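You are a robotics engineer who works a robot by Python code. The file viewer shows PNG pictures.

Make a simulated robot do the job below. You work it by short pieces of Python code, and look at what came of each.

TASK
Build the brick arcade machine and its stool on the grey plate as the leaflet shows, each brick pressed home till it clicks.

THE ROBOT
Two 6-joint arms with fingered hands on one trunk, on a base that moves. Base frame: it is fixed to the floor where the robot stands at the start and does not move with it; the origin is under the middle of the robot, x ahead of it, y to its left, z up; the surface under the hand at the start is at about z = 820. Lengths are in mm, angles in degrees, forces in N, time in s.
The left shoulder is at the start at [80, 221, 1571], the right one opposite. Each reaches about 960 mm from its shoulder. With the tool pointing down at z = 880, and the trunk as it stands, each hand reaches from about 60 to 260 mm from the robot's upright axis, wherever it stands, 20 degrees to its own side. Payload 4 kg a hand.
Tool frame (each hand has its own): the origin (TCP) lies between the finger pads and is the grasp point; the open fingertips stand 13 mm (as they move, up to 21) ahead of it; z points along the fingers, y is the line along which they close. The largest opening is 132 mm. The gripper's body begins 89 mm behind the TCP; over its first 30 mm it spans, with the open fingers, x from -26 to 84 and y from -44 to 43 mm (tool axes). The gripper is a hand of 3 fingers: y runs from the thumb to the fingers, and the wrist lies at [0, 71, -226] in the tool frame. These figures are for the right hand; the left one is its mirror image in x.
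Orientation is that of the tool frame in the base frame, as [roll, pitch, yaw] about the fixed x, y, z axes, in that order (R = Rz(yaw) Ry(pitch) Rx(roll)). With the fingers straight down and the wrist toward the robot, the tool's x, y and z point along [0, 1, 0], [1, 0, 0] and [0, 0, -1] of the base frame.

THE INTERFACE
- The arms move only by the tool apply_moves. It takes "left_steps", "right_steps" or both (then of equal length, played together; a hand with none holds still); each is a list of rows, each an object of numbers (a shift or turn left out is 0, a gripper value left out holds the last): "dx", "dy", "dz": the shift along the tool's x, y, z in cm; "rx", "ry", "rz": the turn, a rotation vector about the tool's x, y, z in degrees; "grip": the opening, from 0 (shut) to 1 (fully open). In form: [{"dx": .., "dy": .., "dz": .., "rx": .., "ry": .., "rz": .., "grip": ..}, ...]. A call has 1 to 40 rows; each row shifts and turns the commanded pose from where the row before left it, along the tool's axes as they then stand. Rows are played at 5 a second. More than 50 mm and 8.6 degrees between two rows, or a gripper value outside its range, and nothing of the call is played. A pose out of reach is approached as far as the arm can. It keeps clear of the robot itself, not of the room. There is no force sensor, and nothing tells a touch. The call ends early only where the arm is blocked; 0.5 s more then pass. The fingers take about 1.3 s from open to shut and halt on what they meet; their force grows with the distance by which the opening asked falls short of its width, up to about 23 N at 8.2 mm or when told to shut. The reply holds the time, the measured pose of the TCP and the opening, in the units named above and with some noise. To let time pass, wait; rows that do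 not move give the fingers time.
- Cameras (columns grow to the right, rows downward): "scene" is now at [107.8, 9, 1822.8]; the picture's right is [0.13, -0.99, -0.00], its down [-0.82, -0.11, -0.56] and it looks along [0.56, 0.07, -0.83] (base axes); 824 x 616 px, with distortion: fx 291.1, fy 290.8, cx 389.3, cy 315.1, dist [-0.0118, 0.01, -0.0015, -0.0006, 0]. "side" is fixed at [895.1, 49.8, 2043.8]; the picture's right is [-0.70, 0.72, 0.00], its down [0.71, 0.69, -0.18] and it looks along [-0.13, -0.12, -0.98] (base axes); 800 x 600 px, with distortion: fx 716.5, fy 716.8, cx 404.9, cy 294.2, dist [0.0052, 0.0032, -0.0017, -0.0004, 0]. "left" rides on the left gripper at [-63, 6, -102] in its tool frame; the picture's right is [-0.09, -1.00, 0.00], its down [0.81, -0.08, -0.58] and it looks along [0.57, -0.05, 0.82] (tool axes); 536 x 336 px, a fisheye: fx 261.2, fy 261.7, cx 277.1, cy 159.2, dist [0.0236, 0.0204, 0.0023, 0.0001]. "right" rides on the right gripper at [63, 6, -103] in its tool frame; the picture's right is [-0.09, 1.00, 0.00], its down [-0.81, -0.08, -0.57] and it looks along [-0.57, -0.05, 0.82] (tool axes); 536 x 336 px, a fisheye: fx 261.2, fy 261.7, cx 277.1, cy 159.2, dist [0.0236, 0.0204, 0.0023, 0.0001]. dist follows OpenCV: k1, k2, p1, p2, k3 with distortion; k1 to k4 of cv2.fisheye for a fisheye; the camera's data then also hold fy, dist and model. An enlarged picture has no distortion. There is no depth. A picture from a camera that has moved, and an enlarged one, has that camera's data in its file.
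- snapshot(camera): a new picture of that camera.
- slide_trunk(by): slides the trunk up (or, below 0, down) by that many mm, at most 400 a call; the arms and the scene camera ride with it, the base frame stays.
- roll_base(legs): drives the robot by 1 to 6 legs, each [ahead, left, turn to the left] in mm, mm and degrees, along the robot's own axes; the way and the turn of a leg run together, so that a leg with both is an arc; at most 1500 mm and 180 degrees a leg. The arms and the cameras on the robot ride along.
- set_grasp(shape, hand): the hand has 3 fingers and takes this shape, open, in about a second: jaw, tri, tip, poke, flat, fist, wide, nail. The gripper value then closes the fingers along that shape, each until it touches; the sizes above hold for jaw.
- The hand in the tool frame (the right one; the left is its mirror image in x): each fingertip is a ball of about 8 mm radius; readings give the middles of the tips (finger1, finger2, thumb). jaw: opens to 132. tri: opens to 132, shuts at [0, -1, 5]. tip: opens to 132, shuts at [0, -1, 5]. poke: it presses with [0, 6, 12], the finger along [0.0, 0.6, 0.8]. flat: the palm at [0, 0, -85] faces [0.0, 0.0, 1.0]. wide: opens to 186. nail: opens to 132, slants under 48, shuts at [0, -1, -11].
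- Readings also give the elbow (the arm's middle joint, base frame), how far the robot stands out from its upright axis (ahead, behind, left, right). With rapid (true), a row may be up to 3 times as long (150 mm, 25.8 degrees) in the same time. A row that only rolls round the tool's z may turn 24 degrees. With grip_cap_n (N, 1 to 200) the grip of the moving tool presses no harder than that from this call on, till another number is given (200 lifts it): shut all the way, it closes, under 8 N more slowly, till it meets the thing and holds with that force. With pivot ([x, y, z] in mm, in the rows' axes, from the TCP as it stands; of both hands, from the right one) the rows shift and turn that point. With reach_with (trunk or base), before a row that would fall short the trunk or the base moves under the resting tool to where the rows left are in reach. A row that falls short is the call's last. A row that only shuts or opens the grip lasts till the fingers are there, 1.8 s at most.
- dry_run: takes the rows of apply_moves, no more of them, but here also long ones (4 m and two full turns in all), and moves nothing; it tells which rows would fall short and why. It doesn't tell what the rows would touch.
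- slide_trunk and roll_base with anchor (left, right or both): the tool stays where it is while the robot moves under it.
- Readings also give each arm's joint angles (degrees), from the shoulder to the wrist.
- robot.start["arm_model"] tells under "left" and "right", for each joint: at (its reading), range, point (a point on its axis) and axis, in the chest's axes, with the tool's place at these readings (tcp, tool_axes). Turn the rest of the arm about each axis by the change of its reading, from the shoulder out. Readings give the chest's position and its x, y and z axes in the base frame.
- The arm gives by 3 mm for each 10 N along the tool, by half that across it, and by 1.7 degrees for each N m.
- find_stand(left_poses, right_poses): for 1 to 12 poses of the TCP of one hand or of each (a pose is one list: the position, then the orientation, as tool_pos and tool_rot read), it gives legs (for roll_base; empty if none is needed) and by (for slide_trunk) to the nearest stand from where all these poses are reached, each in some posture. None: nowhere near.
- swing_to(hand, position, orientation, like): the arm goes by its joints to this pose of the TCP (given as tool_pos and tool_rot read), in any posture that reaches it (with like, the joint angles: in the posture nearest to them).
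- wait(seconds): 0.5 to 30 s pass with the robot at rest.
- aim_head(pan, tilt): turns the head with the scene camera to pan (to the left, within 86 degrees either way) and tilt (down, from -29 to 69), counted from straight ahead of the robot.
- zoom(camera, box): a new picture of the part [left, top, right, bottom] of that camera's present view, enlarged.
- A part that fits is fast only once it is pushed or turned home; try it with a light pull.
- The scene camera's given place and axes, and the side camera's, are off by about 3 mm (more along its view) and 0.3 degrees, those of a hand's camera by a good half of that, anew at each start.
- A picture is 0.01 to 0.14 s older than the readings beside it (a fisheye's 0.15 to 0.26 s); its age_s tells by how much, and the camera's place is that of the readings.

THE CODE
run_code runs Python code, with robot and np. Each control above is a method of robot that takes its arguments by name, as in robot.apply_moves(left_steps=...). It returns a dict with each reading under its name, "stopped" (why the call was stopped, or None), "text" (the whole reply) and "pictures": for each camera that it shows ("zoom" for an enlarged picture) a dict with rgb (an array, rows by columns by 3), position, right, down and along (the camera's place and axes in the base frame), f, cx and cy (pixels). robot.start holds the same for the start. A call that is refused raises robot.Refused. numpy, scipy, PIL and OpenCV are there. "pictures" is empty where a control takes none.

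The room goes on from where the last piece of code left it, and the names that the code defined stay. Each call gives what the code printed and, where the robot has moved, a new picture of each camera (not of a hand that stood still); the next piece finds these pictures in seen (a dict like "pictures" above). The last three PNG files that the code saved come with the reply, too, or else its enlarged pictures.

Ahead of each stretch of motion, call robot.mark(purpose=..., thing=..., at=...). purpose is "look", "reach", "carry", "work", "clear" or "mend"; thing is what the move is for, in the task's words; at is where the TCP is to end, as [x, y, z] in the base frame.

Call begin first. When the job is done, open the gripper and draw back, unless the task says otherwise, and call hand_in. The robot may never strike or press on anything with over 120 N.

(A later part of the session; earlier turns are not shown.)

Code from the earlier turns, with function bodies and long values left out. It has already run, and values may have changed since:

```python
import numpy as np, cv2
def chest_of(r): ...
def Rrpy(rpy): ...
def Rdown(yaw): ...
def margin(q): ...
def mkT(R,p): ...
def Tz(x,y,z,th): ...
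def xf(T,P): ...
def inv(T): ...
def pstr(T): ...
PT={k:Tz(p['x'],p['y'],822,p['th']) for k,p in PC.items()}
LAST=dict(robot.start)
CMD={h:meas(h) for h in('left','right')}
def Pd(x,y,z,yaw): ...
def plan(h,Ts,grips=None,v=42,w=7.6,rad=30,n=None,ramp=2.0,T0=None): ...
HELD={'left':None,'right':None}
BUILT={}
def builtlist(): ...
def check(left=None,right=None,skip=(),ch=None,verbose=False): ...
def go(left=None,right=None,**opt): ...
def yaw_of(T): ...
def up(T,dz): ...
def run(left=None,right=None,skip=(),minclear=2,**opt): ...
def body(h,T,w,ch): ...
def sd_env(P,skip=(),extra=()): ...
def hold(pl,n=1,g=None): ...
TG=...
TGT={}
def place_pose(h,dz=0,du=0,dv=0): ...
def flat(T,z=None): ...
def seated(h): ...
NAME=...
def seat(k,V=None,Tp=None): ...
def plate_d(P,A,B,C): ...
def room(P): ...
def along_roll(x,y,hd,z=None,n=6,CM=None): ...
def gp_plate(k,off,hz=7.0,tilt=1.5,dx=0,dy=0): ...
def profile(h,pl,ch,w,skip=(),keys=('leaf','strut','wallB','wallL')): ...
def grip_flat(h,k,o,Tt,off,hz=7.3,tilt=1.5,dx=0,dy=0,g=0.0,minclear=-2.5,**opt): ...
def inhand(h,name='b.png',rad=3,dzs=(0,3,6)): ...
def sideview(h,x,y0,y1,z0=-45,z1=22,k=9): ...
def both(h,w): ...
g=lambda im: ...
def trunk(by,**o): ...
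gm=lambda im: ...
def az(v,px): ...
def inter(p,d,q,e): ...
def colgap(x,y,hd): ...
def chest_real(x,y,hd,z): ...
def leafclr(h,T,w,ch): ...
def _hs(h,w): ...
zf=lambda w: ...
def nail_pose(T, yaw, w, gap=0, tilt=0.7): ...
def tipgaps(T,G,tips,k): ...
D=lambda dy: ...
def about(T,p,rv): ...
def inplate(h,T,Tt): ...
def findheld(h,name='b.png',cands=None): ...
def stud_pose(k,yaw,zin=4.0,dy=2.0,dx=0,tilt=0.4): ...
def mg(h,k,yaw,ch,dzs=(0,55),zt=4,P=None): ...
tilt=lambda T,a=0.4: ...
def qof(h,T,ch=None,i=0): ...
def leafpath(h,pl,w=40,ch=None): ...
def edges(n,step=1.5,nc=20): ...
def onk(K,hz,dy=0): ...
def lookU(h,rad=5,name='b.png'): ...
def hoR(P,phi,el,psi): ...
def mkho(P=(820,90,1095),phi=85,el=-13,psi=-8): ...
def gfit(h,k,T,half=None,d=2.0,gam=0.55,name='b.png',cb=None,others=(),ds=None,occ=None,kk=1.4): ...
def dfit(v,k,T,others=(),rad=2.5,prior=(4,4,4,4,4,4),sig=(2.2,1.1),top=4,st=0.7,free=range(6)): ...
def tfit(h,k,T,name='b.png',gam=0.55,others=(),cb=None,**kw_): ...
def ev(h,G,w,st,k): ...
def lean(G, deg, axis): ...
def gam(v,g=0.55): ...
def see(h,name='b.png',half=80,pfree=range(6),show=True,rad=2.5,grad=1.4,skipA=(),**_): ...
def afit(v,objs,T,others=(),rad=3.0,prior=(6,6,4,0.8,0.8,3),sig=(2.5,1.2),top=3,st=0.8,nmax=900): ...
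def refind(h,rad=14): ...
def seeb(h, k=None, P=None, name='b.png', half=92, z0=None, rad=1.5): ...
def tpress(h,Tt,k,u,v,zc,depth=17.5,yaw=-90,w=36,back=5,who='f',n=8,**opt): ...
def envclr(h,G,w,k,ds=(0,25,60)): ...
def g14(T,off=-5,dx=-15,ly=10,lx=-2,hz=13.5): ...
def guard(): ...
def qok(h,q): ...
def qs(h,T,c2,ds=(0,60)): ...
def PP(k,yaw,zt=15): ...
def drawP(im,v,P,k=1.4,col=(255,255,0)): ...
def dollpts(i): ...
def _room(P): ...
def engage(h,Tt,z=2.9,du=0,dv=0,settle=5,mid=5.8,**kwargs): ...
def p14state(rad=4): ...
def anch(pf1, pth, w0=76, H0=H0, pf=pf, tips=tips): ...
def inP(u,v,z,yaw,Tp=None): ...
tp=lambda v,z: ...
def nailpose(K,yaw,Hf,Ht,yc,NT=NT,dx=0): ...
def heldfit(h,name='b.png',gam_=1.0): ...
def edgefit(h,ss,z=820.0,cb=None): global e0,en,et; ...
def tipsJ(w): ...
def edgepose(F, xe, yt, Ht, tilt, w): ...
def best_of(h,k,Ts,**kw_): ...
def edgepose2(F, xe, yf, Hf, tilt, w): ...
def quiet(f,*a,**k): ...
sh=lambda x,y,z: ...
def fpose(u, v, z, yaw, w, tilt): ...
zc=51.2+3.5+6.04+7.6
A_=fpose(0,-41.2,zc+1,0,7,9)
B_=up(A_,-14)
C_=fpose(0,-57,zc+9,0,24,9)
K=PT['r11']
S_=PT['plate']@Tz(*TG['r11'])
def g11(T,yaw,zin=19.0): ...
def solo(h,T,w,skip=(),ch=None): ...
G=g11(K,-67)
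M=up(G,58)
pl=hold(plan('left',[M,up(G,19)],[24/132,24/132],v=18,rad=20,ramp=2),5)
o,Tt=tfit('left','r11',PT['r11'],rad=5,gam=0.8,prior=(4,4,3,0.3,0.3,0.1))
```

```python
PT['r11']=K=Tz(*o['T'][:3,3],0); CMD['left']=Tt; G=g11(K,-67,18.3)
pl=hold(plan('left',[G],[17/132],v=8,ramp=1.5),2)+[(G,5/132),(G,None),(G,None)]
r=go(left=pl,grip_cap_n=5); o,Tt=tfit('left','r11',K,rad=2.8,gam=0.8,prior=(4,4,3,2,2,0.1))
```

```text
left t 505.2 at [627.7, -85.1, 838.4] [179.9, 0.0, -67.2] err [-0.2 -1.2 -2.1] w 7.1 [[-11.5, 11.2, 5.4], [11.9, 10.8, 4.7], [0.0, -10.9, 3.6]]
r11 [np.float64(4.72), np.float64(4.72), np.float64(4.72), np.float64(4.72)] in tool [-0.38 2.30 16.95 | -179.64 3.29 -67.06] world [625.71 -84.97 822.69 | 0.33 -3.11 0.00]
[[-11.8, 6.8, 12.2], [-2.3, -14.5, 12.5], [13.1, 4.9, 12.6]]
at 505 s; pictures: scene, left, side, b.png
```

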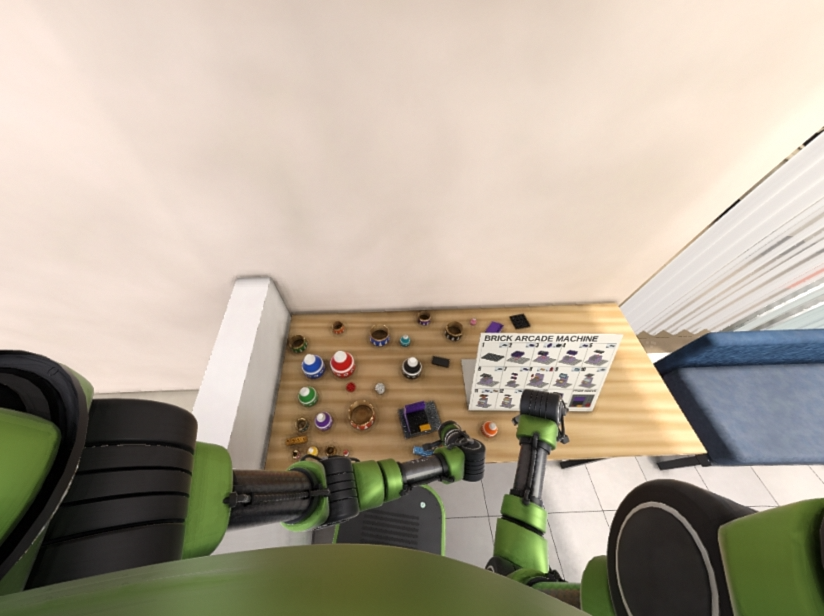

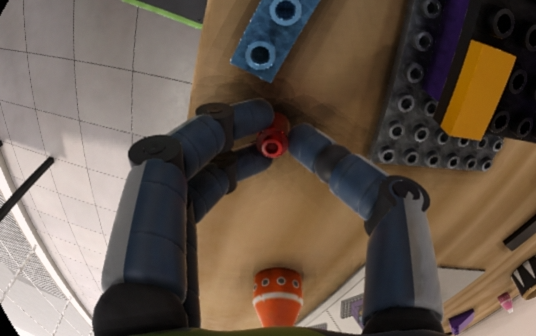

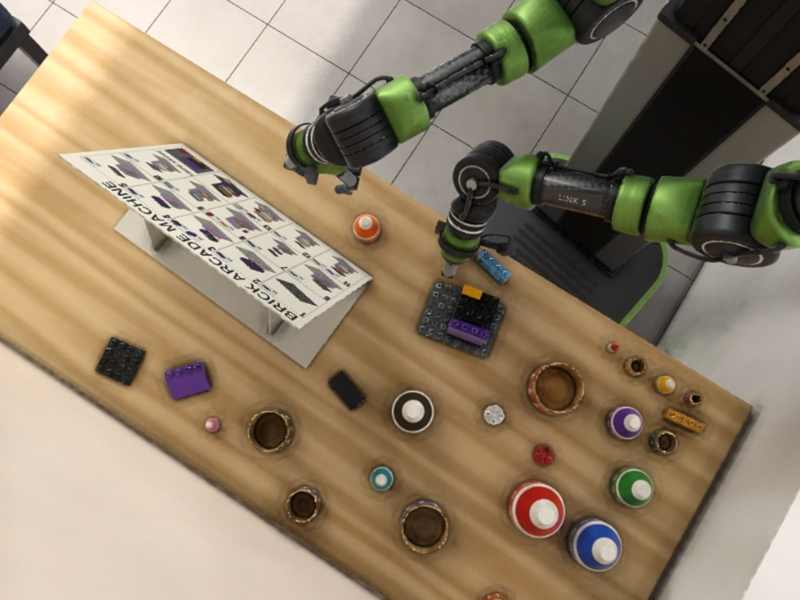

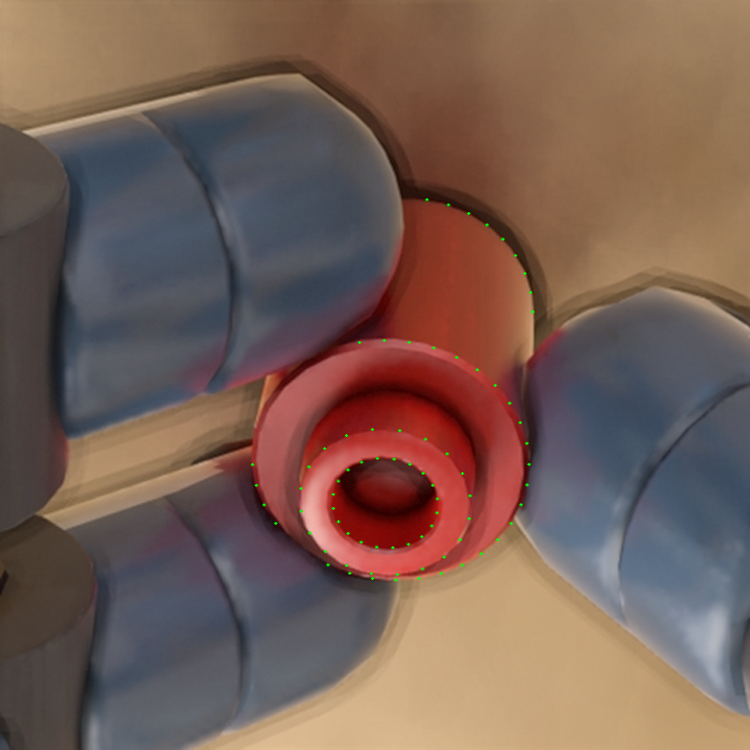

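```python
HELD['left']=('r11',inv(Tt)@o['T']); CMD['left']=Tt; PT['plate']=flat(PT['plate'],822)
TGT['r11']=Tz(-40,-40,51.2,-yaw_of(PT['plate'])); H=place_pose('left',9); C=Tt
M1=up(C,58); M1[:3,3]+=[4,6,0]; M2=up(H,16)
pl=hold(plan('left',[up(C,20),M1,M2,H],v=18,rad=16,ramp=2.5),5)
robot.mark(purpose='carry',thing=NAME['r11'],at=place_pose('left',0)[:3,3].round().tolist())
r=run(left=pl,minclear=2); Tt=see('left',rad=2.5,half=80,grad=2.1)
```

```text
{'left': {'n': 17, 'clear': (5.2, 'k34', 'held', 11), 'margin': (33, 4), 'jump': 5, 'q': [-54, -5, 89, -37, -77, -99]}, 'arms': 45} 
left t 508.7 at [652.6, 24.3, 898.7] [176.8, 1.0, -67.1] err [-1.   1.8 -0.3] w 7.1 [[-11.5, 11.2, 5.4], [11.6, 9.2, 4.5], [0.0, -10.9, 3.6]]
off target [-2.85 0.90 8.61 | 0.51 1.05 1.27] | in hand [-0.78 2.07 16.91 | -178.59 3.54 -68.33] | plate [701.57 1.67 820.91 | 0.23 -0.03 -66.84]
   tool [651.72 25.79 897.30 | 176.90 1.04 -67.06] cmd [653.57 22.47 898.99 | 176.83 0.95 -67.10] score 5.38 n 2344 2374 0.24 tips [[-11.7, 6.9, 12.1], [-1.3, -13.8, 12.9], [13.1, 4.4, 12.4]]
at 509 s; pictures: scene, left, side, b.png
```

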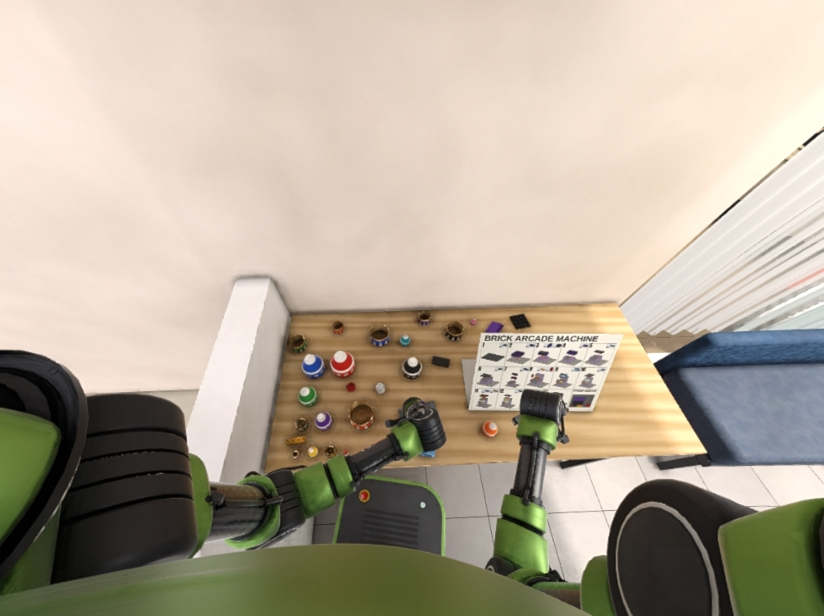

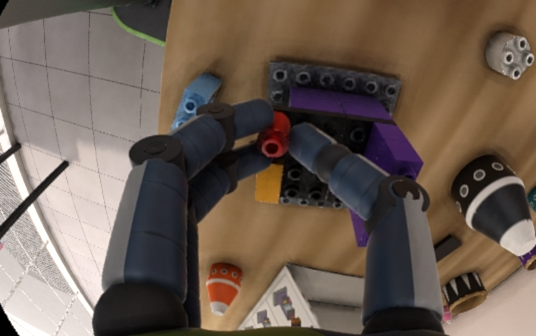

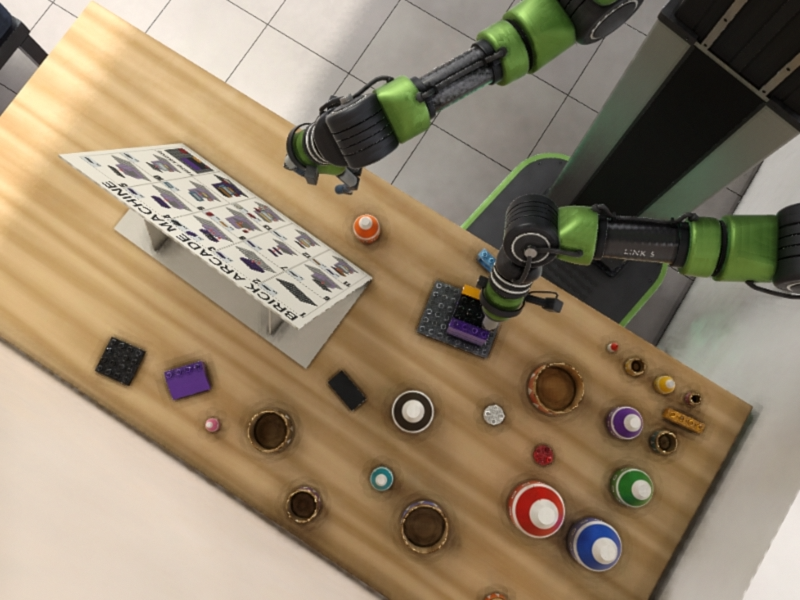

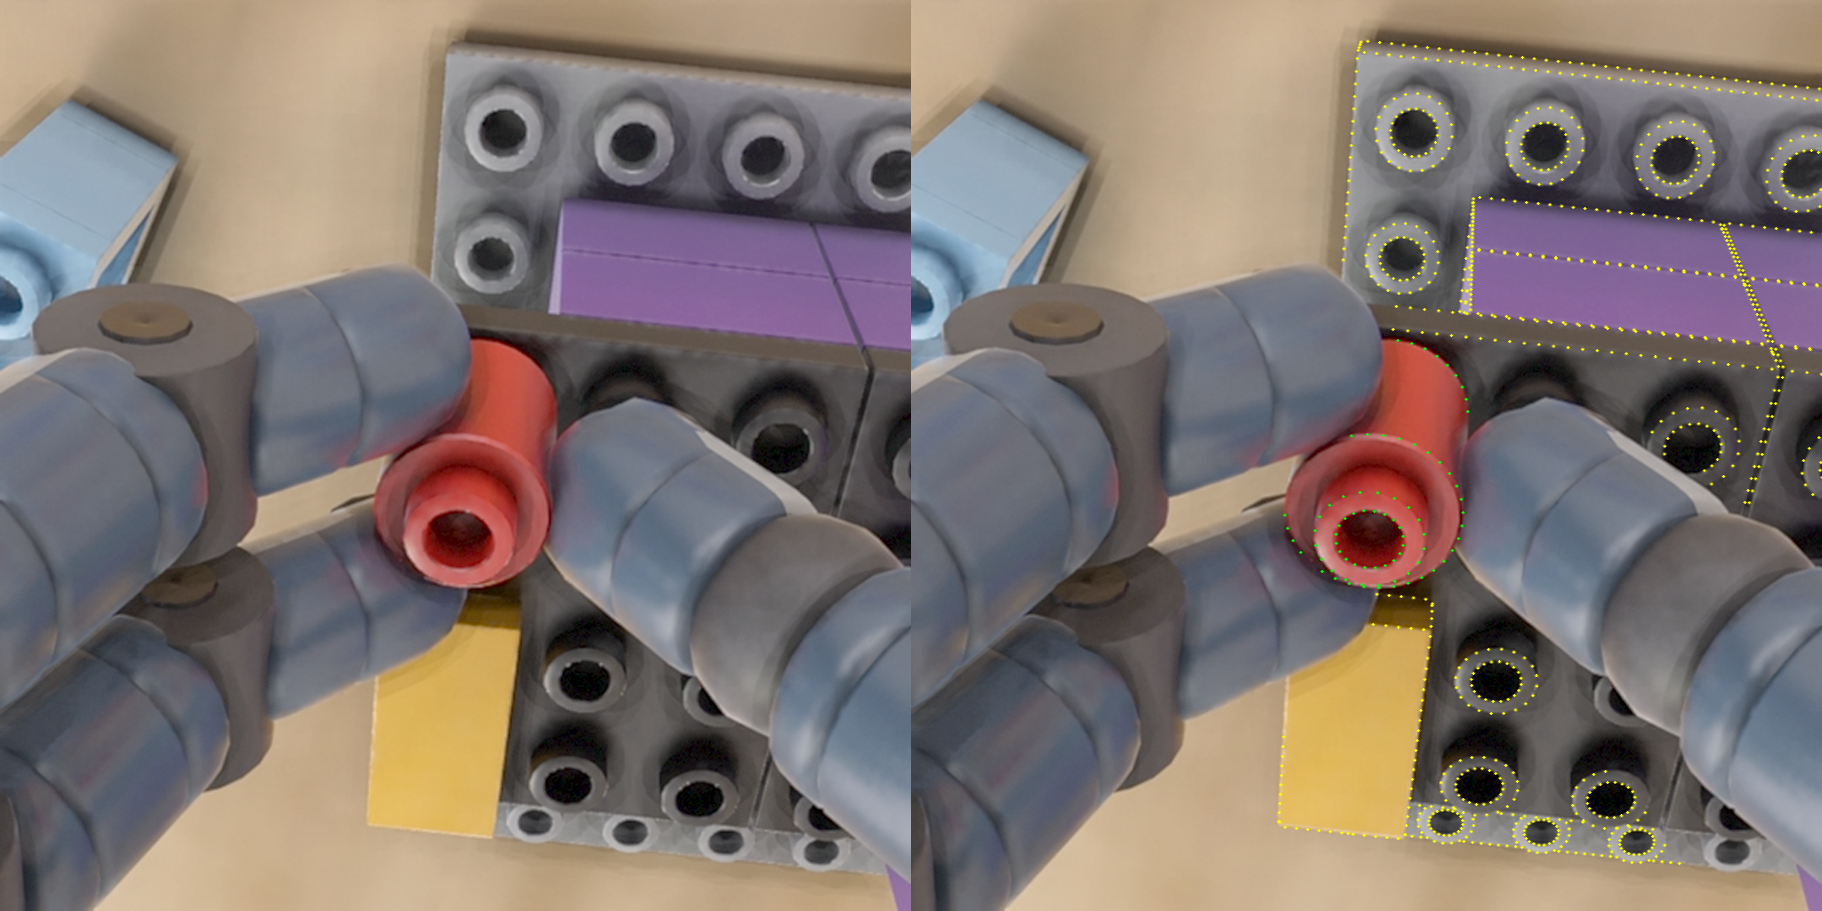

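```python
Tt=engage('left',Tt,z=2.6,settle=4,mid=6.2,rad=1.5,half=80,grad=1.4)
```

```text
left t 510.8 at [653.6, 20.1, 893.2] [176.4, -0.4, -68.4] err [ 1.5 -3.   1.9] w 7.1 [[-11.5, 11.2, 5.4], [11.6, 9.2, 4.5], [0.0, -10.9, 3.6]]
off target [1.04 0.25 4.00 | 0.13 0.98 0.42] | in hand [-1.13 1.93 16.58 | -177.33 3.13 -68.68] | plate [700.94 0.28 821.38 | 0.16 -0.05 -66.95]
   tool [652.10 20.69 892.88 | 176.37 -0.41 -68.36] cmd [652.05 23.09 891.28 | 176.42 -0.03 -68.33] score 5.48 n 2260 2304 0.24 tips [[-11.8, 6.8, 11.5], [-1.5, -13.9, 12.8], [13.1, 4.2, 12.1]]
at 511 s; pictures: scene, left, side, b.png
```

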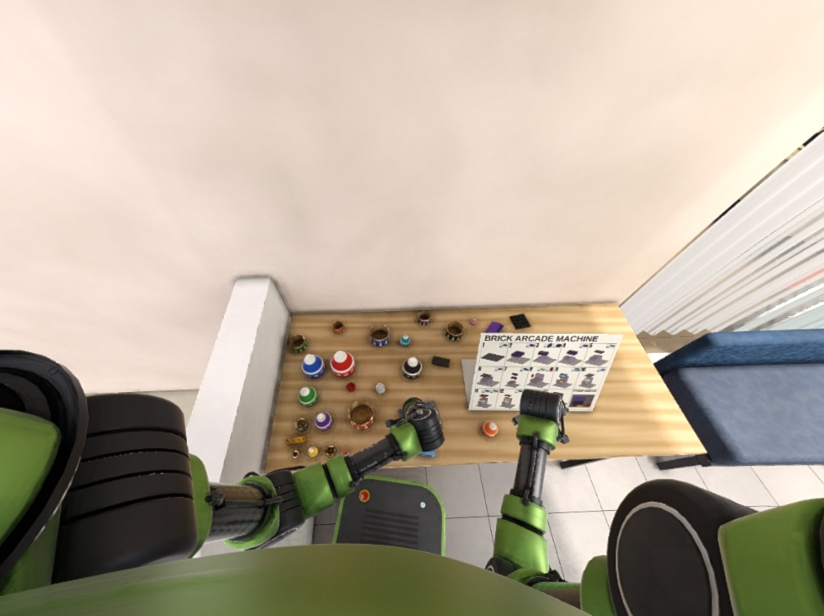

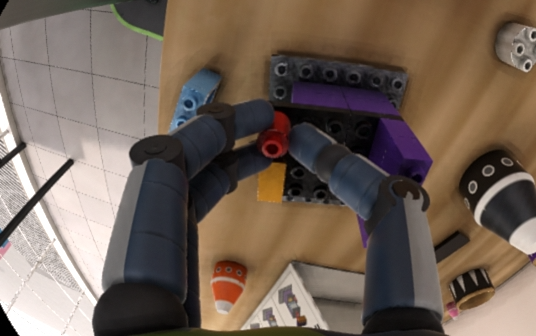

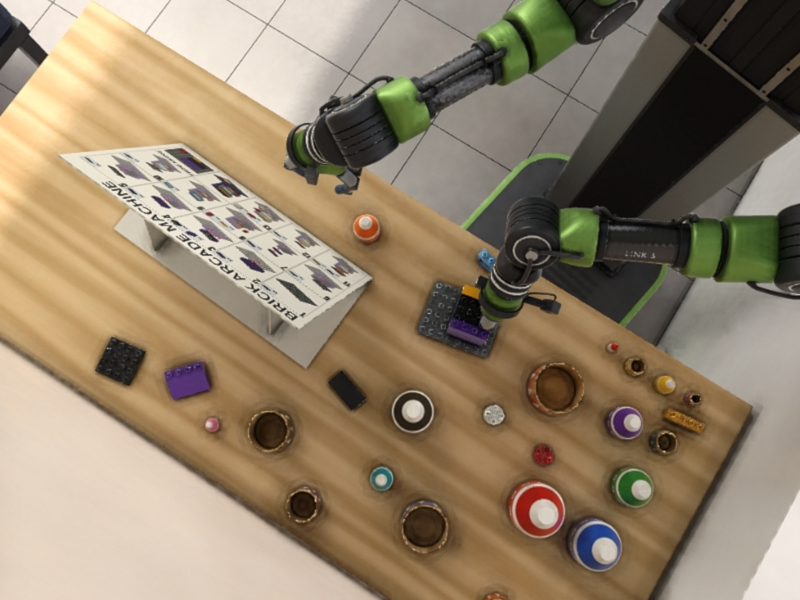

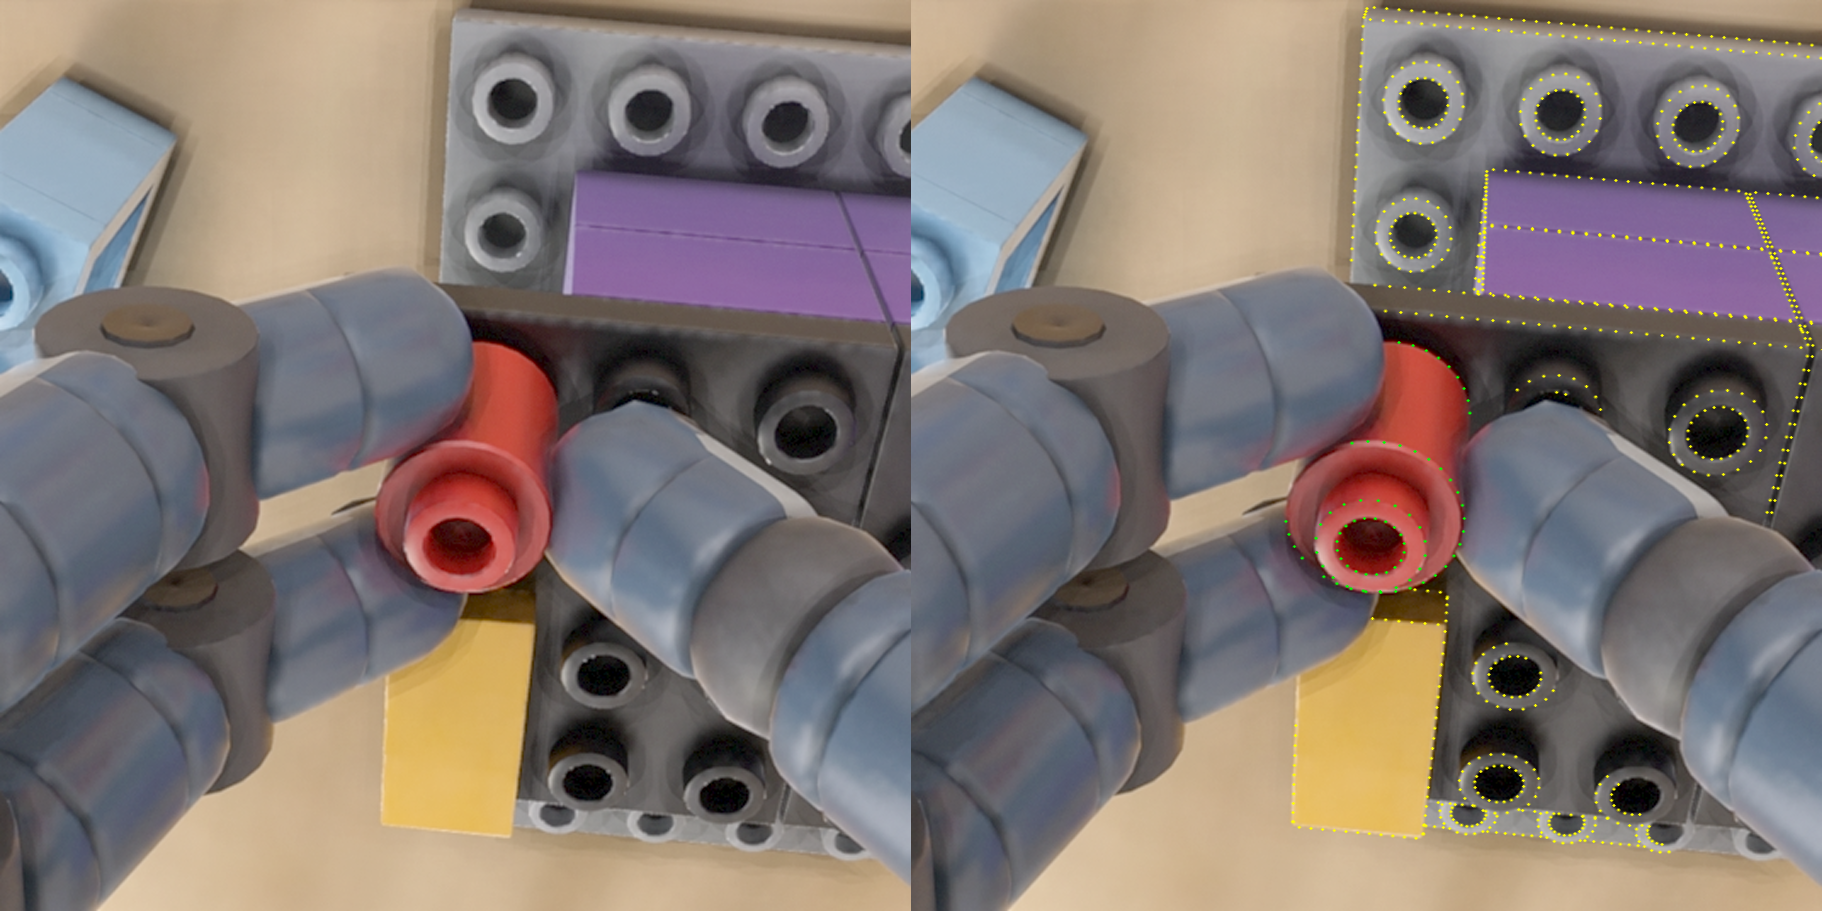

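```python
C=CMD['left'].copy(); shp=lambda u,v,z:mkT(C[:3,:3],C[:3,3]+PT['plate'][:3,:3]@[u,v,z])
r=go(left=[(shp(-0.3,0,1.8),None),(shp(-1.0,-0.25,1.8),None),(shp(-1.0,-0.25,1.6),None),(shp(-1.0,-0.25,0.6),None)]+[(shp(-1.0,-0.25,-0.2),None)]*4)
Tt=see('left',rad=1.5,half=80,grad=1.4)
```

```text
left t 512.5 at [651.4, 22.1, 892.5] [176.4, -0.4, -68.4] err [-0.  -1.8  1.4] w 7.3 [[-11.6, 10.8, 4.9], [11.6, 9.2, 4.5], [0.0, -10.9, 3.6]]
off target [-0.23 -0.00 3.41 | -0.30 -0.04 0.91] | in hand [-0.97 1.96 16.26 | -178.47 3.14 -69.27] | plate [702.62 0.08 822.13 | 0.23 -0.08 -66.81]
   tool [652.84 21.60 892.63 | 176.46 -0.45 -68.31] cmd [651.43 23.91 891.08 | 176.42 -0.03 -68.33] score 5.4 n 2231 2275 0.23 tips [[-11.4, 7.1, 11.8], [-1.7, -14.0, 12.2], [13.0, 4.0, 11.9]]
at 513 s; pictures: scene, side, b.png
```

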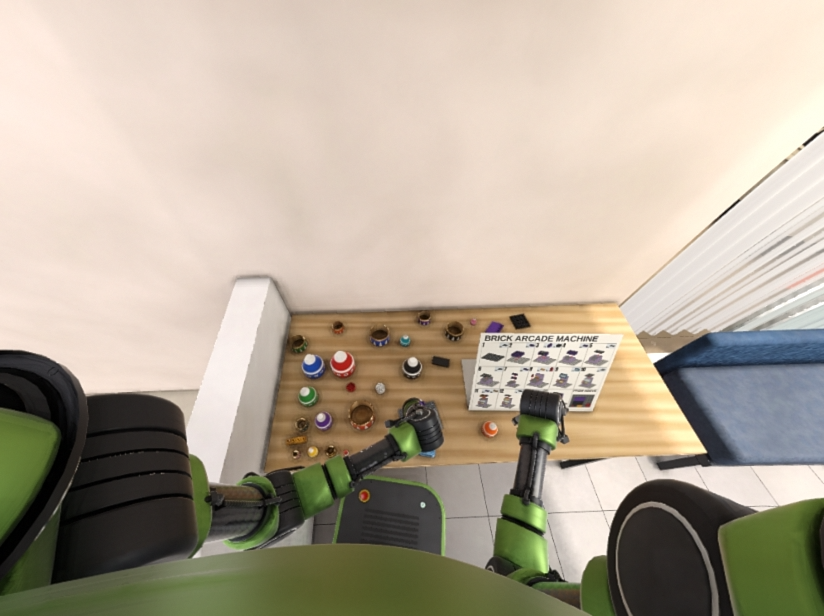

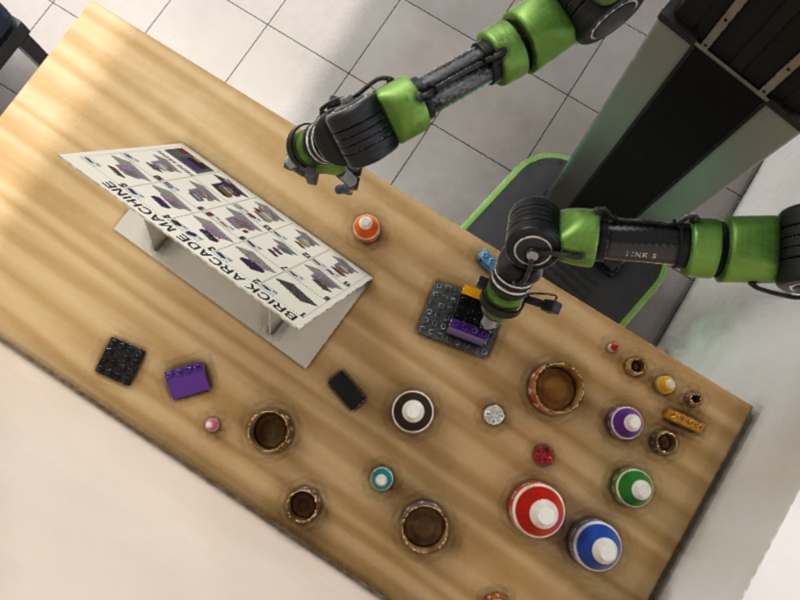

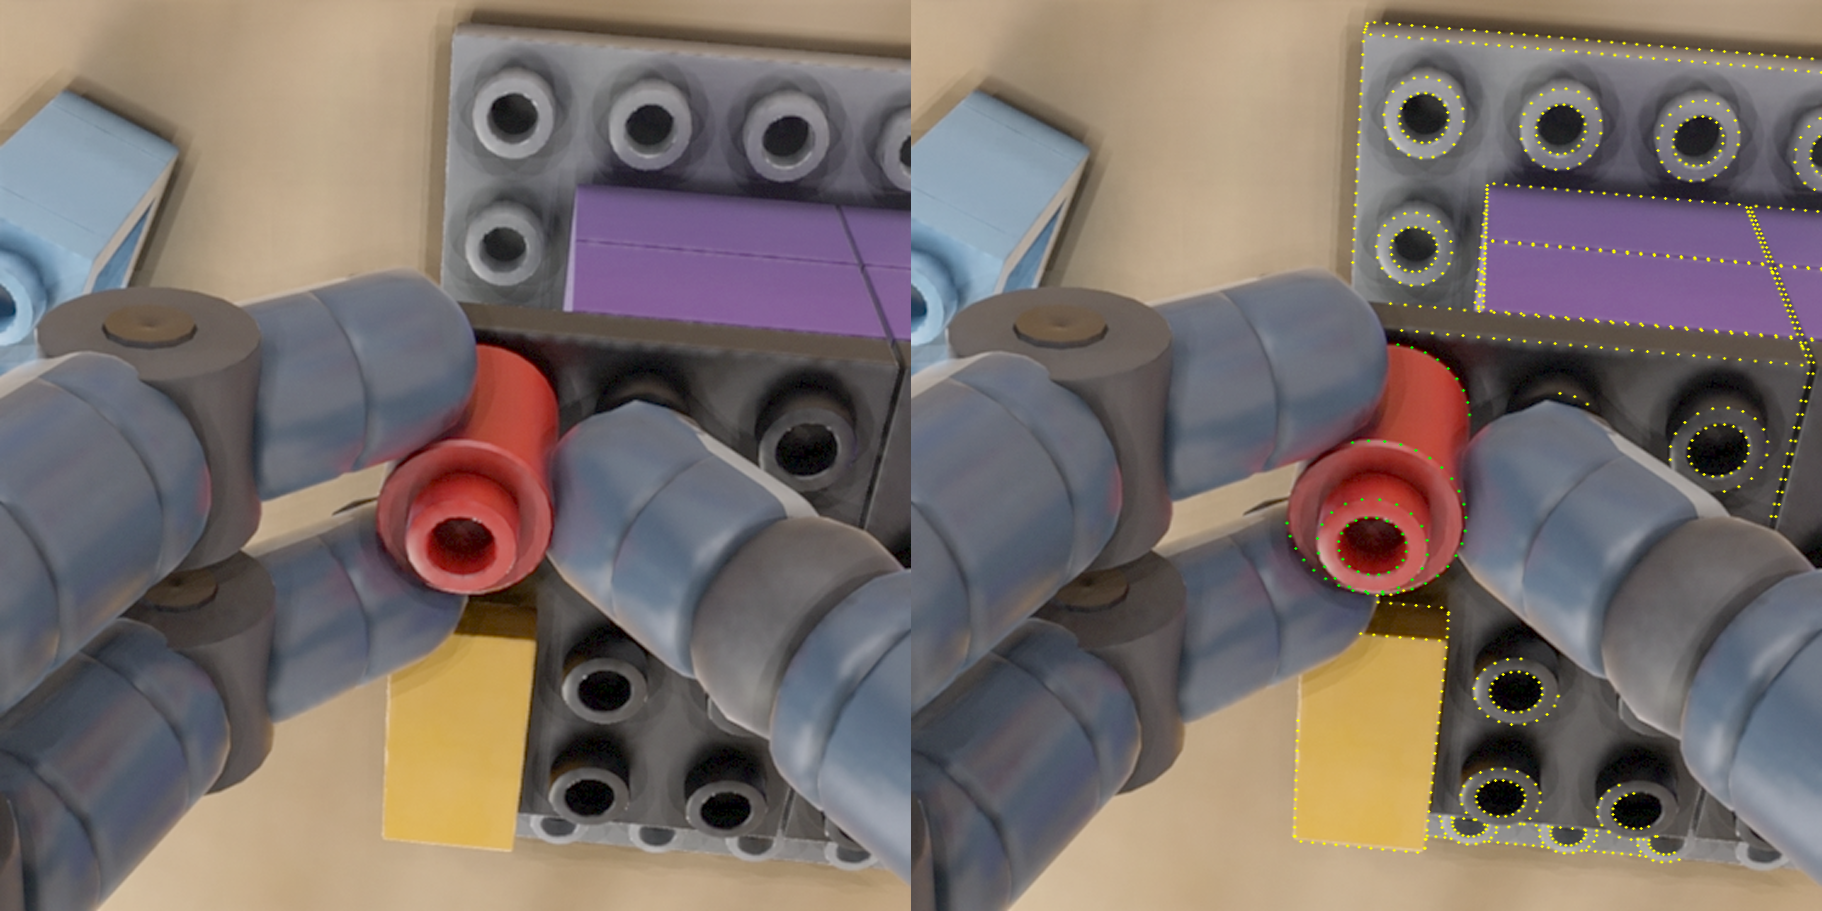

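```python
C=CMD['left'].copy(); lo=up(C,-5.4); hi=up(C,-1.6)
robot.mark(purpose='work',thing=NAME['r11'],at=up(C,-2.4)[:3,3].round().tolist())
r=go(left=hold(plan('left',[lo],n=4,ramp=1),2)+hold(plan('left',[hi],n=2,ramp=0.5,T0=lo),3))
Tt=see('left',rad=1.5,half=80,grad=2.8); seat('r11')
```

```text
left t 514.9 at [652.4, 22.3, 890.1] [176.4, -0.4, -68.4] err [ 1.  -1.6  0.6] w 7.3 [[-11.6, 10.8, 4.9], [11.6, 9.2, 4.5], [0.1, -10.8, 3.4]]
off target [-0.05 -0.01 2.65 | -0.14 0.10 0.59] | in hand [-0.49 2.32 15.09 | -178.29 3.17 -68.96] | plate [703.03 -0.88 821.75 | 0.25 -0.14 -66.74]
   tool [653.33 21.00 890.27 | 176.53 -0.49 -68.26] cmd [651.43 23.91 889.48 | 176.42 -0.03 -68.33] score 5.34 n 2211 2256 0.26 tips [[-11.3, 7.6, 10.6], [-1.5, -13.4, 11.1], [13.1, 4.5, 10.9]]
seat r11 ['z 2.67 tilt [-0.12  0.1 ] n 75', 'z 2.67 tilt [-0.13  0.11] n 75']
at 515 s; pictures: scene, side, b.png
```

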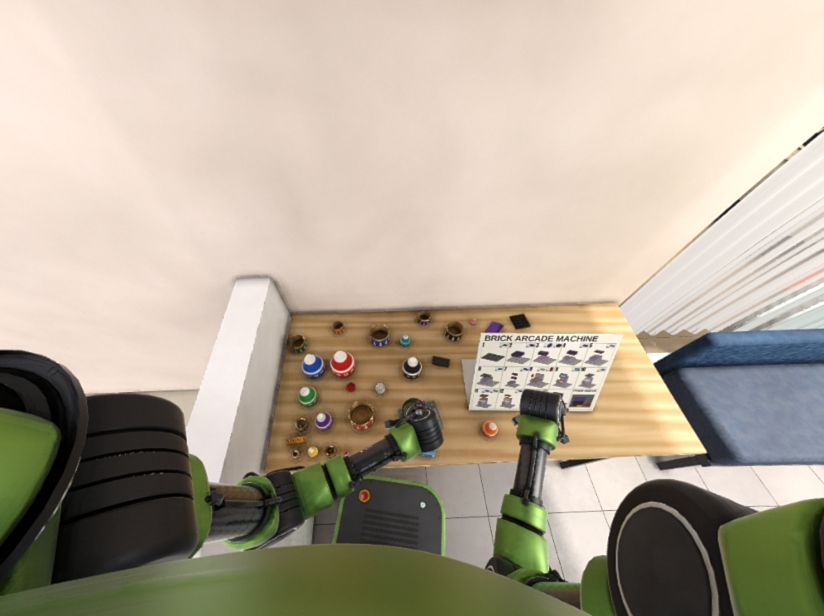

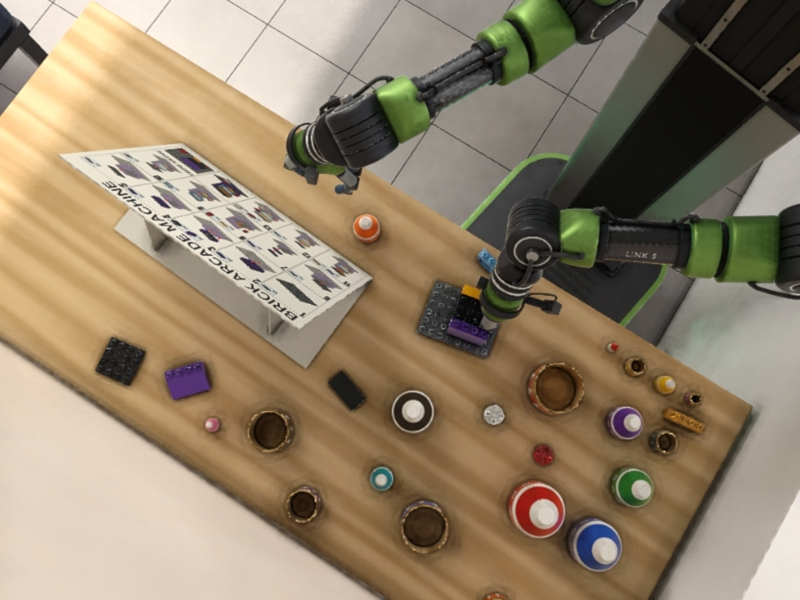

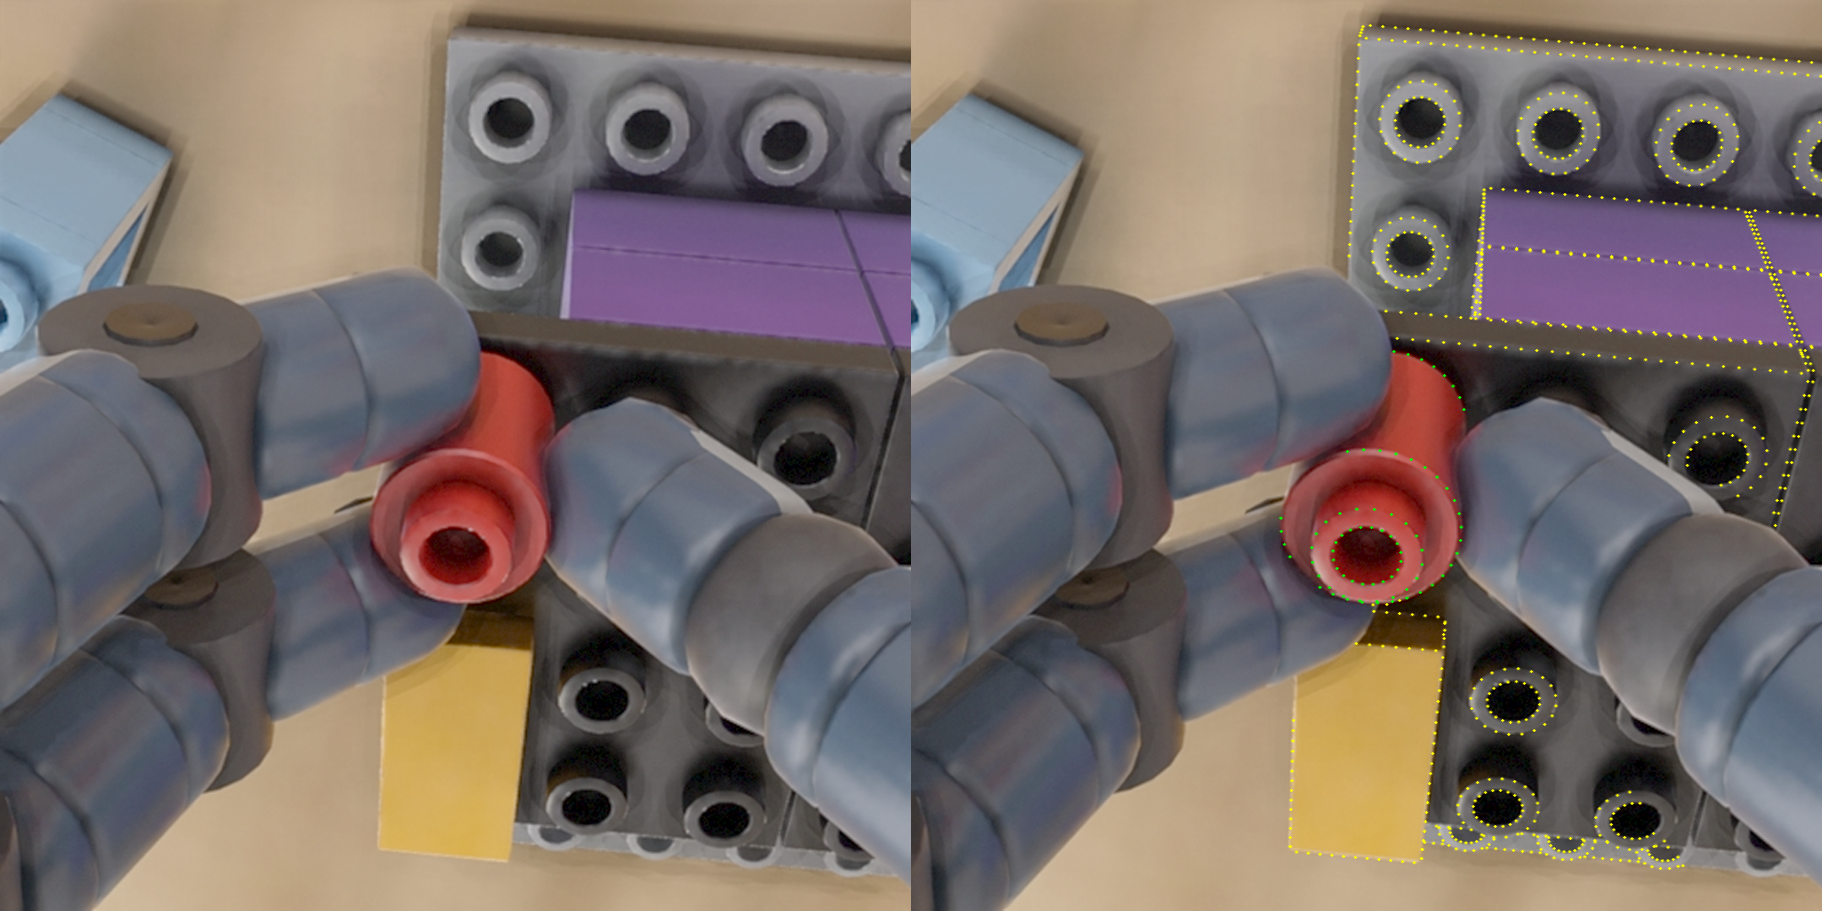

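```python
CMD['left']=Tt; C=Tt.copy(); PT['plate']=flat(PT['plate'],PT['plate'][2,3])
def thpose(u,v,z,yaw,w,tilt):
    R=PT['plate'][:3,:3]@Rdown(yaw)@Rrpy([tilt,0,0]); return mkT(R,xf(PT['plate'],[u,v,z])-R@[0,-w/2-8.6,3.9])
r=go(left=[(C,17/132)],grip_cap_n=200); seated('left')
zc=51.2+2.65+18.84+4.2+8.2; A_=thpose(-40,-39.7,zc+3.5,0,17,7)
pl=hold(plan('left',[up(C,24),A_],v=8,rad=4,ramp=1.5),4)
r=run(left=pl,skip=('r11',),minclear=-3); Tt=seeb('left','r11',z0=2.6)
```

```text
left t 516.2 at [651.7, 21.8, 890.8] [176.4, -0.4, -68.4] err [-1.6  0.8  0.5] w 16.7 [[-12.4, 16.6, 4.8], [11.6, 14.9, 5.0], [-0.3, -15.5, 3.9]]
{'left': {'n': 11, 'clear': (1.3, 'k34', 'fing', 0), 'margin': (32, 6), 'jump': 5, 'q': [-64, -7, 91, -48, -83, -88]}, 'arms': 108} 
left t 518.5 at [633.7, 13.4, 912.7] [-173.3, 0.0, -66.8] err [-1.   0.1  0.3] w 17.5 [[-12.4, 16.6, 4.8], [12.3, 17.1, 5.4], [0.0, -17.9, 3.4]]
plate [702.23 -0.53 822.93 | 0.29 -0.08 -66.68] [4.01, 4.01] 3686 3731 0.27 tips in plate [[-52.0, -72.3, 84.0], [-27.3, -72.8, 83.4], [-39.5, -38.2, 89.4]]
r11 off target [-0.36 -0.19 3.46 | -0.02 1.22 0.50] 5.41
at 519 s; pictures: scene, left, side, b.png
```

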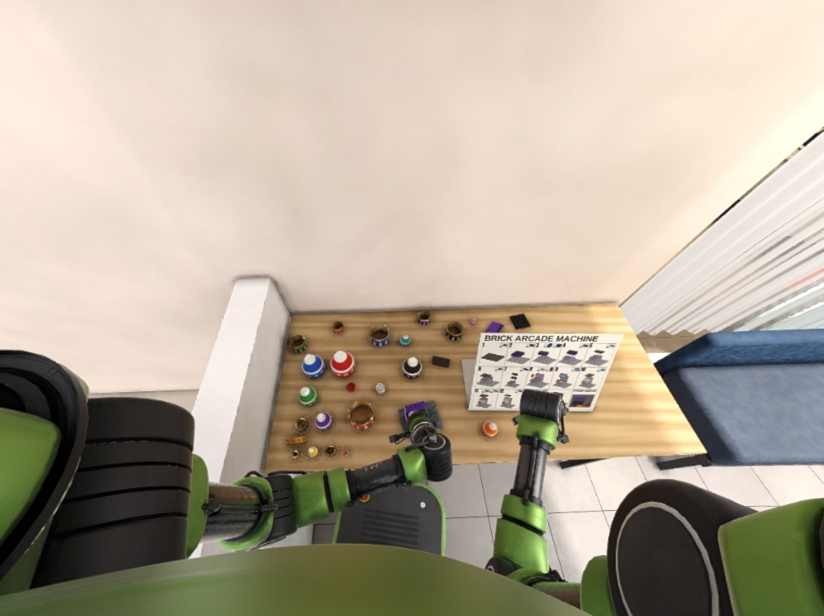

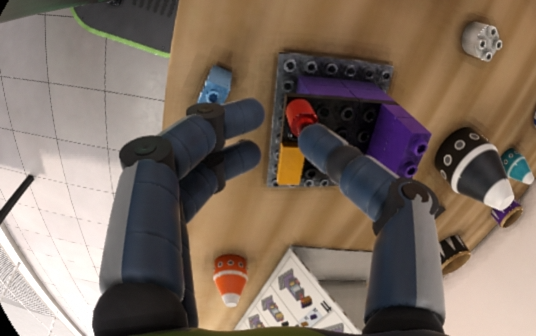

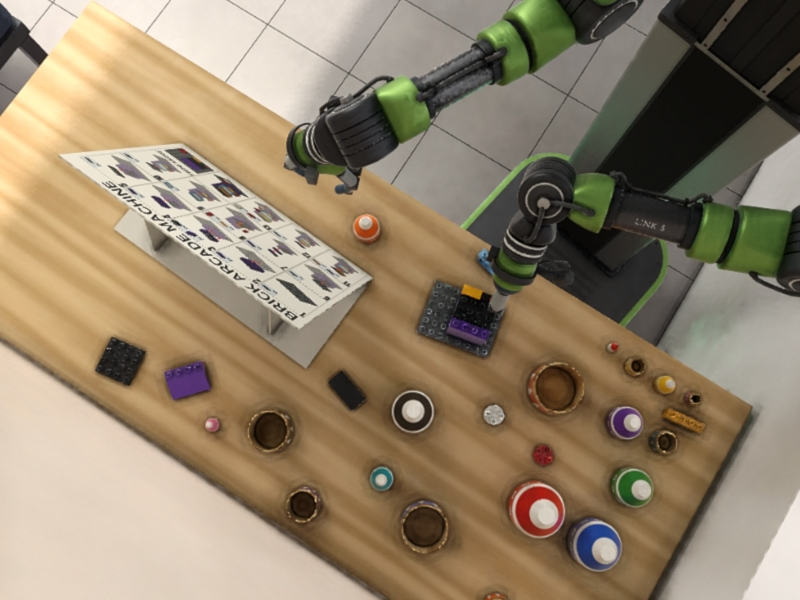

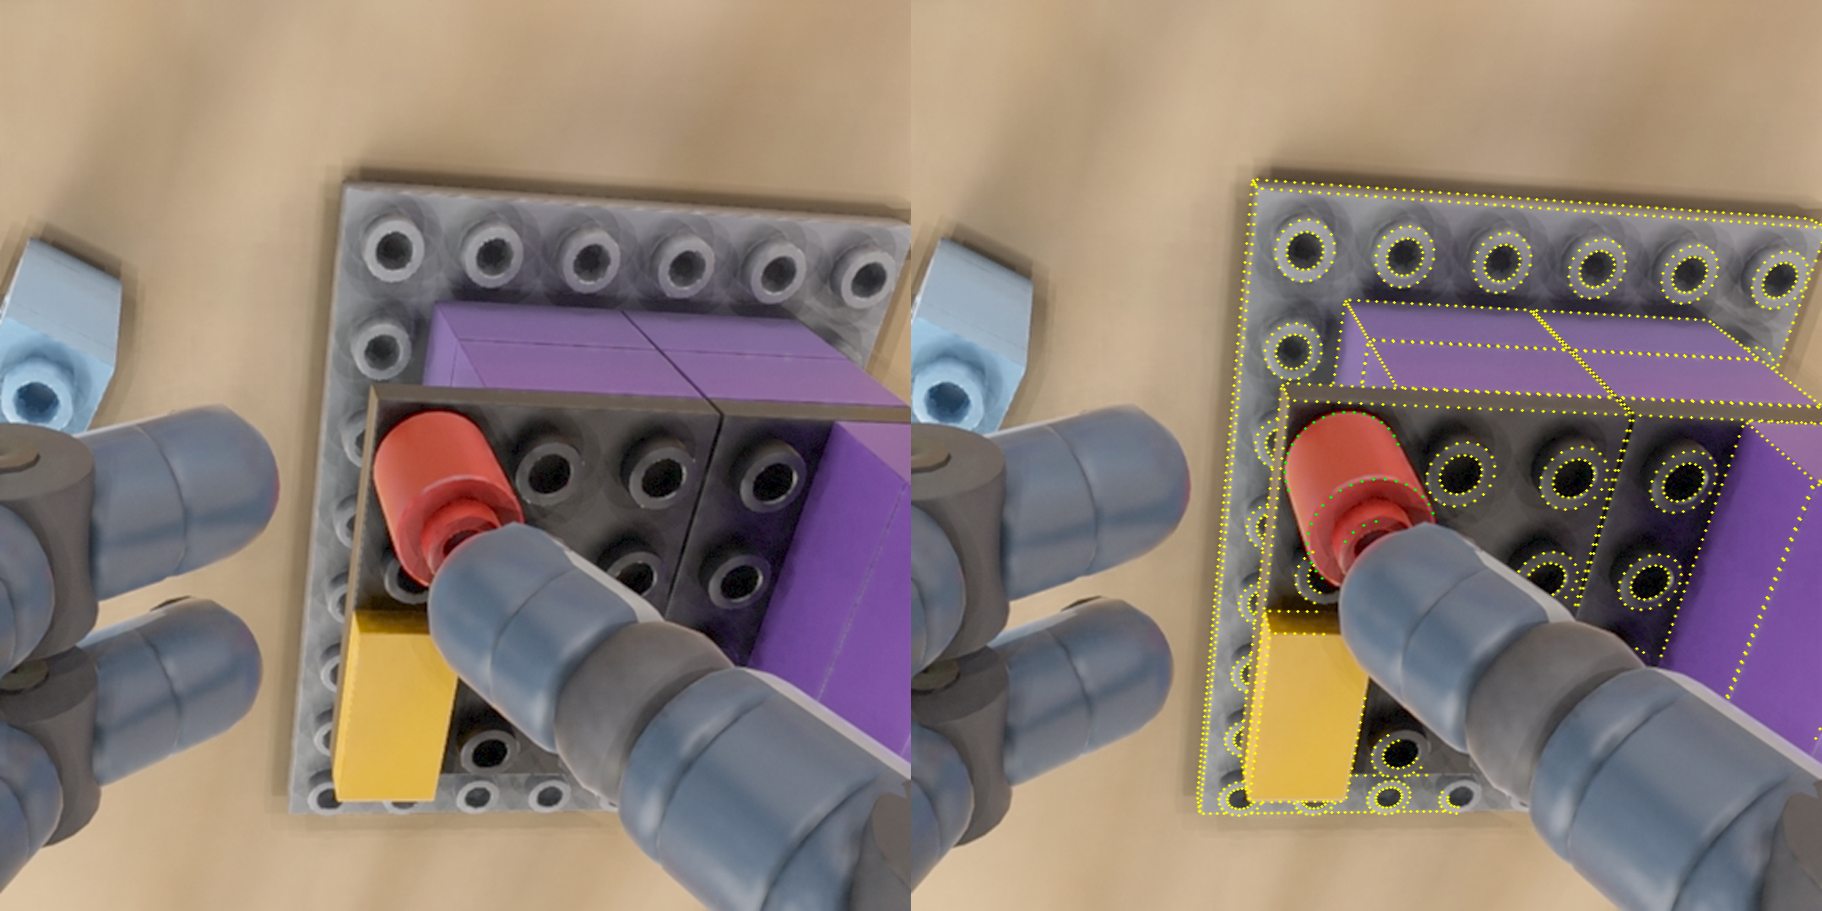

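```python
CMD['left']=Tt; PT['plate']=flat(PT['plate'],PT['plate'][2,3]); zc=51.2+3.4+18.84+4.2+8.0
A_=thpose(-40,-39.6,zc+1,0,17,7); B_=up(A_,-11.2); C_=thpose(-40,-30,zc+14,0,17,7)
pl=hold(plan('left',[A_],n=2,ramp=0.5),1)+hold(plan('left',[B_],n=6,ramp=1.5,T0=A_),2)+hold(plan('left',[up(A_,3),C_],n=5,ramp=1,rad=3,T0=B_),4)
print(check(left=[(C_,17/132)]))
r=go(left=pl); Tt=seeb('left','r11'); seat('r11')
```

```text
{'left': {'n': 1, 'clear': (16.2, 'r11', 'fing', 0), 'margin': (32, 0), 'jump': 0, 'q': [-63, -7, 93, -47, -83, -91]}, 'arms': 107}
left t 522.6 at [642.8, 16.0, 921.9] [-173.3, 0.0, -66.8] err [-0.  -1.4 -2.5] w 17.0 [[-12.4, 16.6, 4.8], [12.3, 17.1, 5.4], [-0.2, -16.9, 4.4]]
plate [702.16 0.64 822.78 | 0.27 -0.09 -66.54] [4.29, 4.29] 3592 3645 0.27 tips in plate [[-51.2, -62.6, 94.8], [-26.5, -63.1, 94.1], [-38.9, -29.4, 99.0]]
r11 off target [-0.21 -0.12 0.64 | 0.49 -0.43 0.29] 5.29
seat r11 ['z 0.06 tilt [ 0.07 -0.6 ] n 94', 'z 0.06 tilt [ 0.06 -0.6 ] n 94']
at 523 s; pictures: scene, left, side, b.png
```

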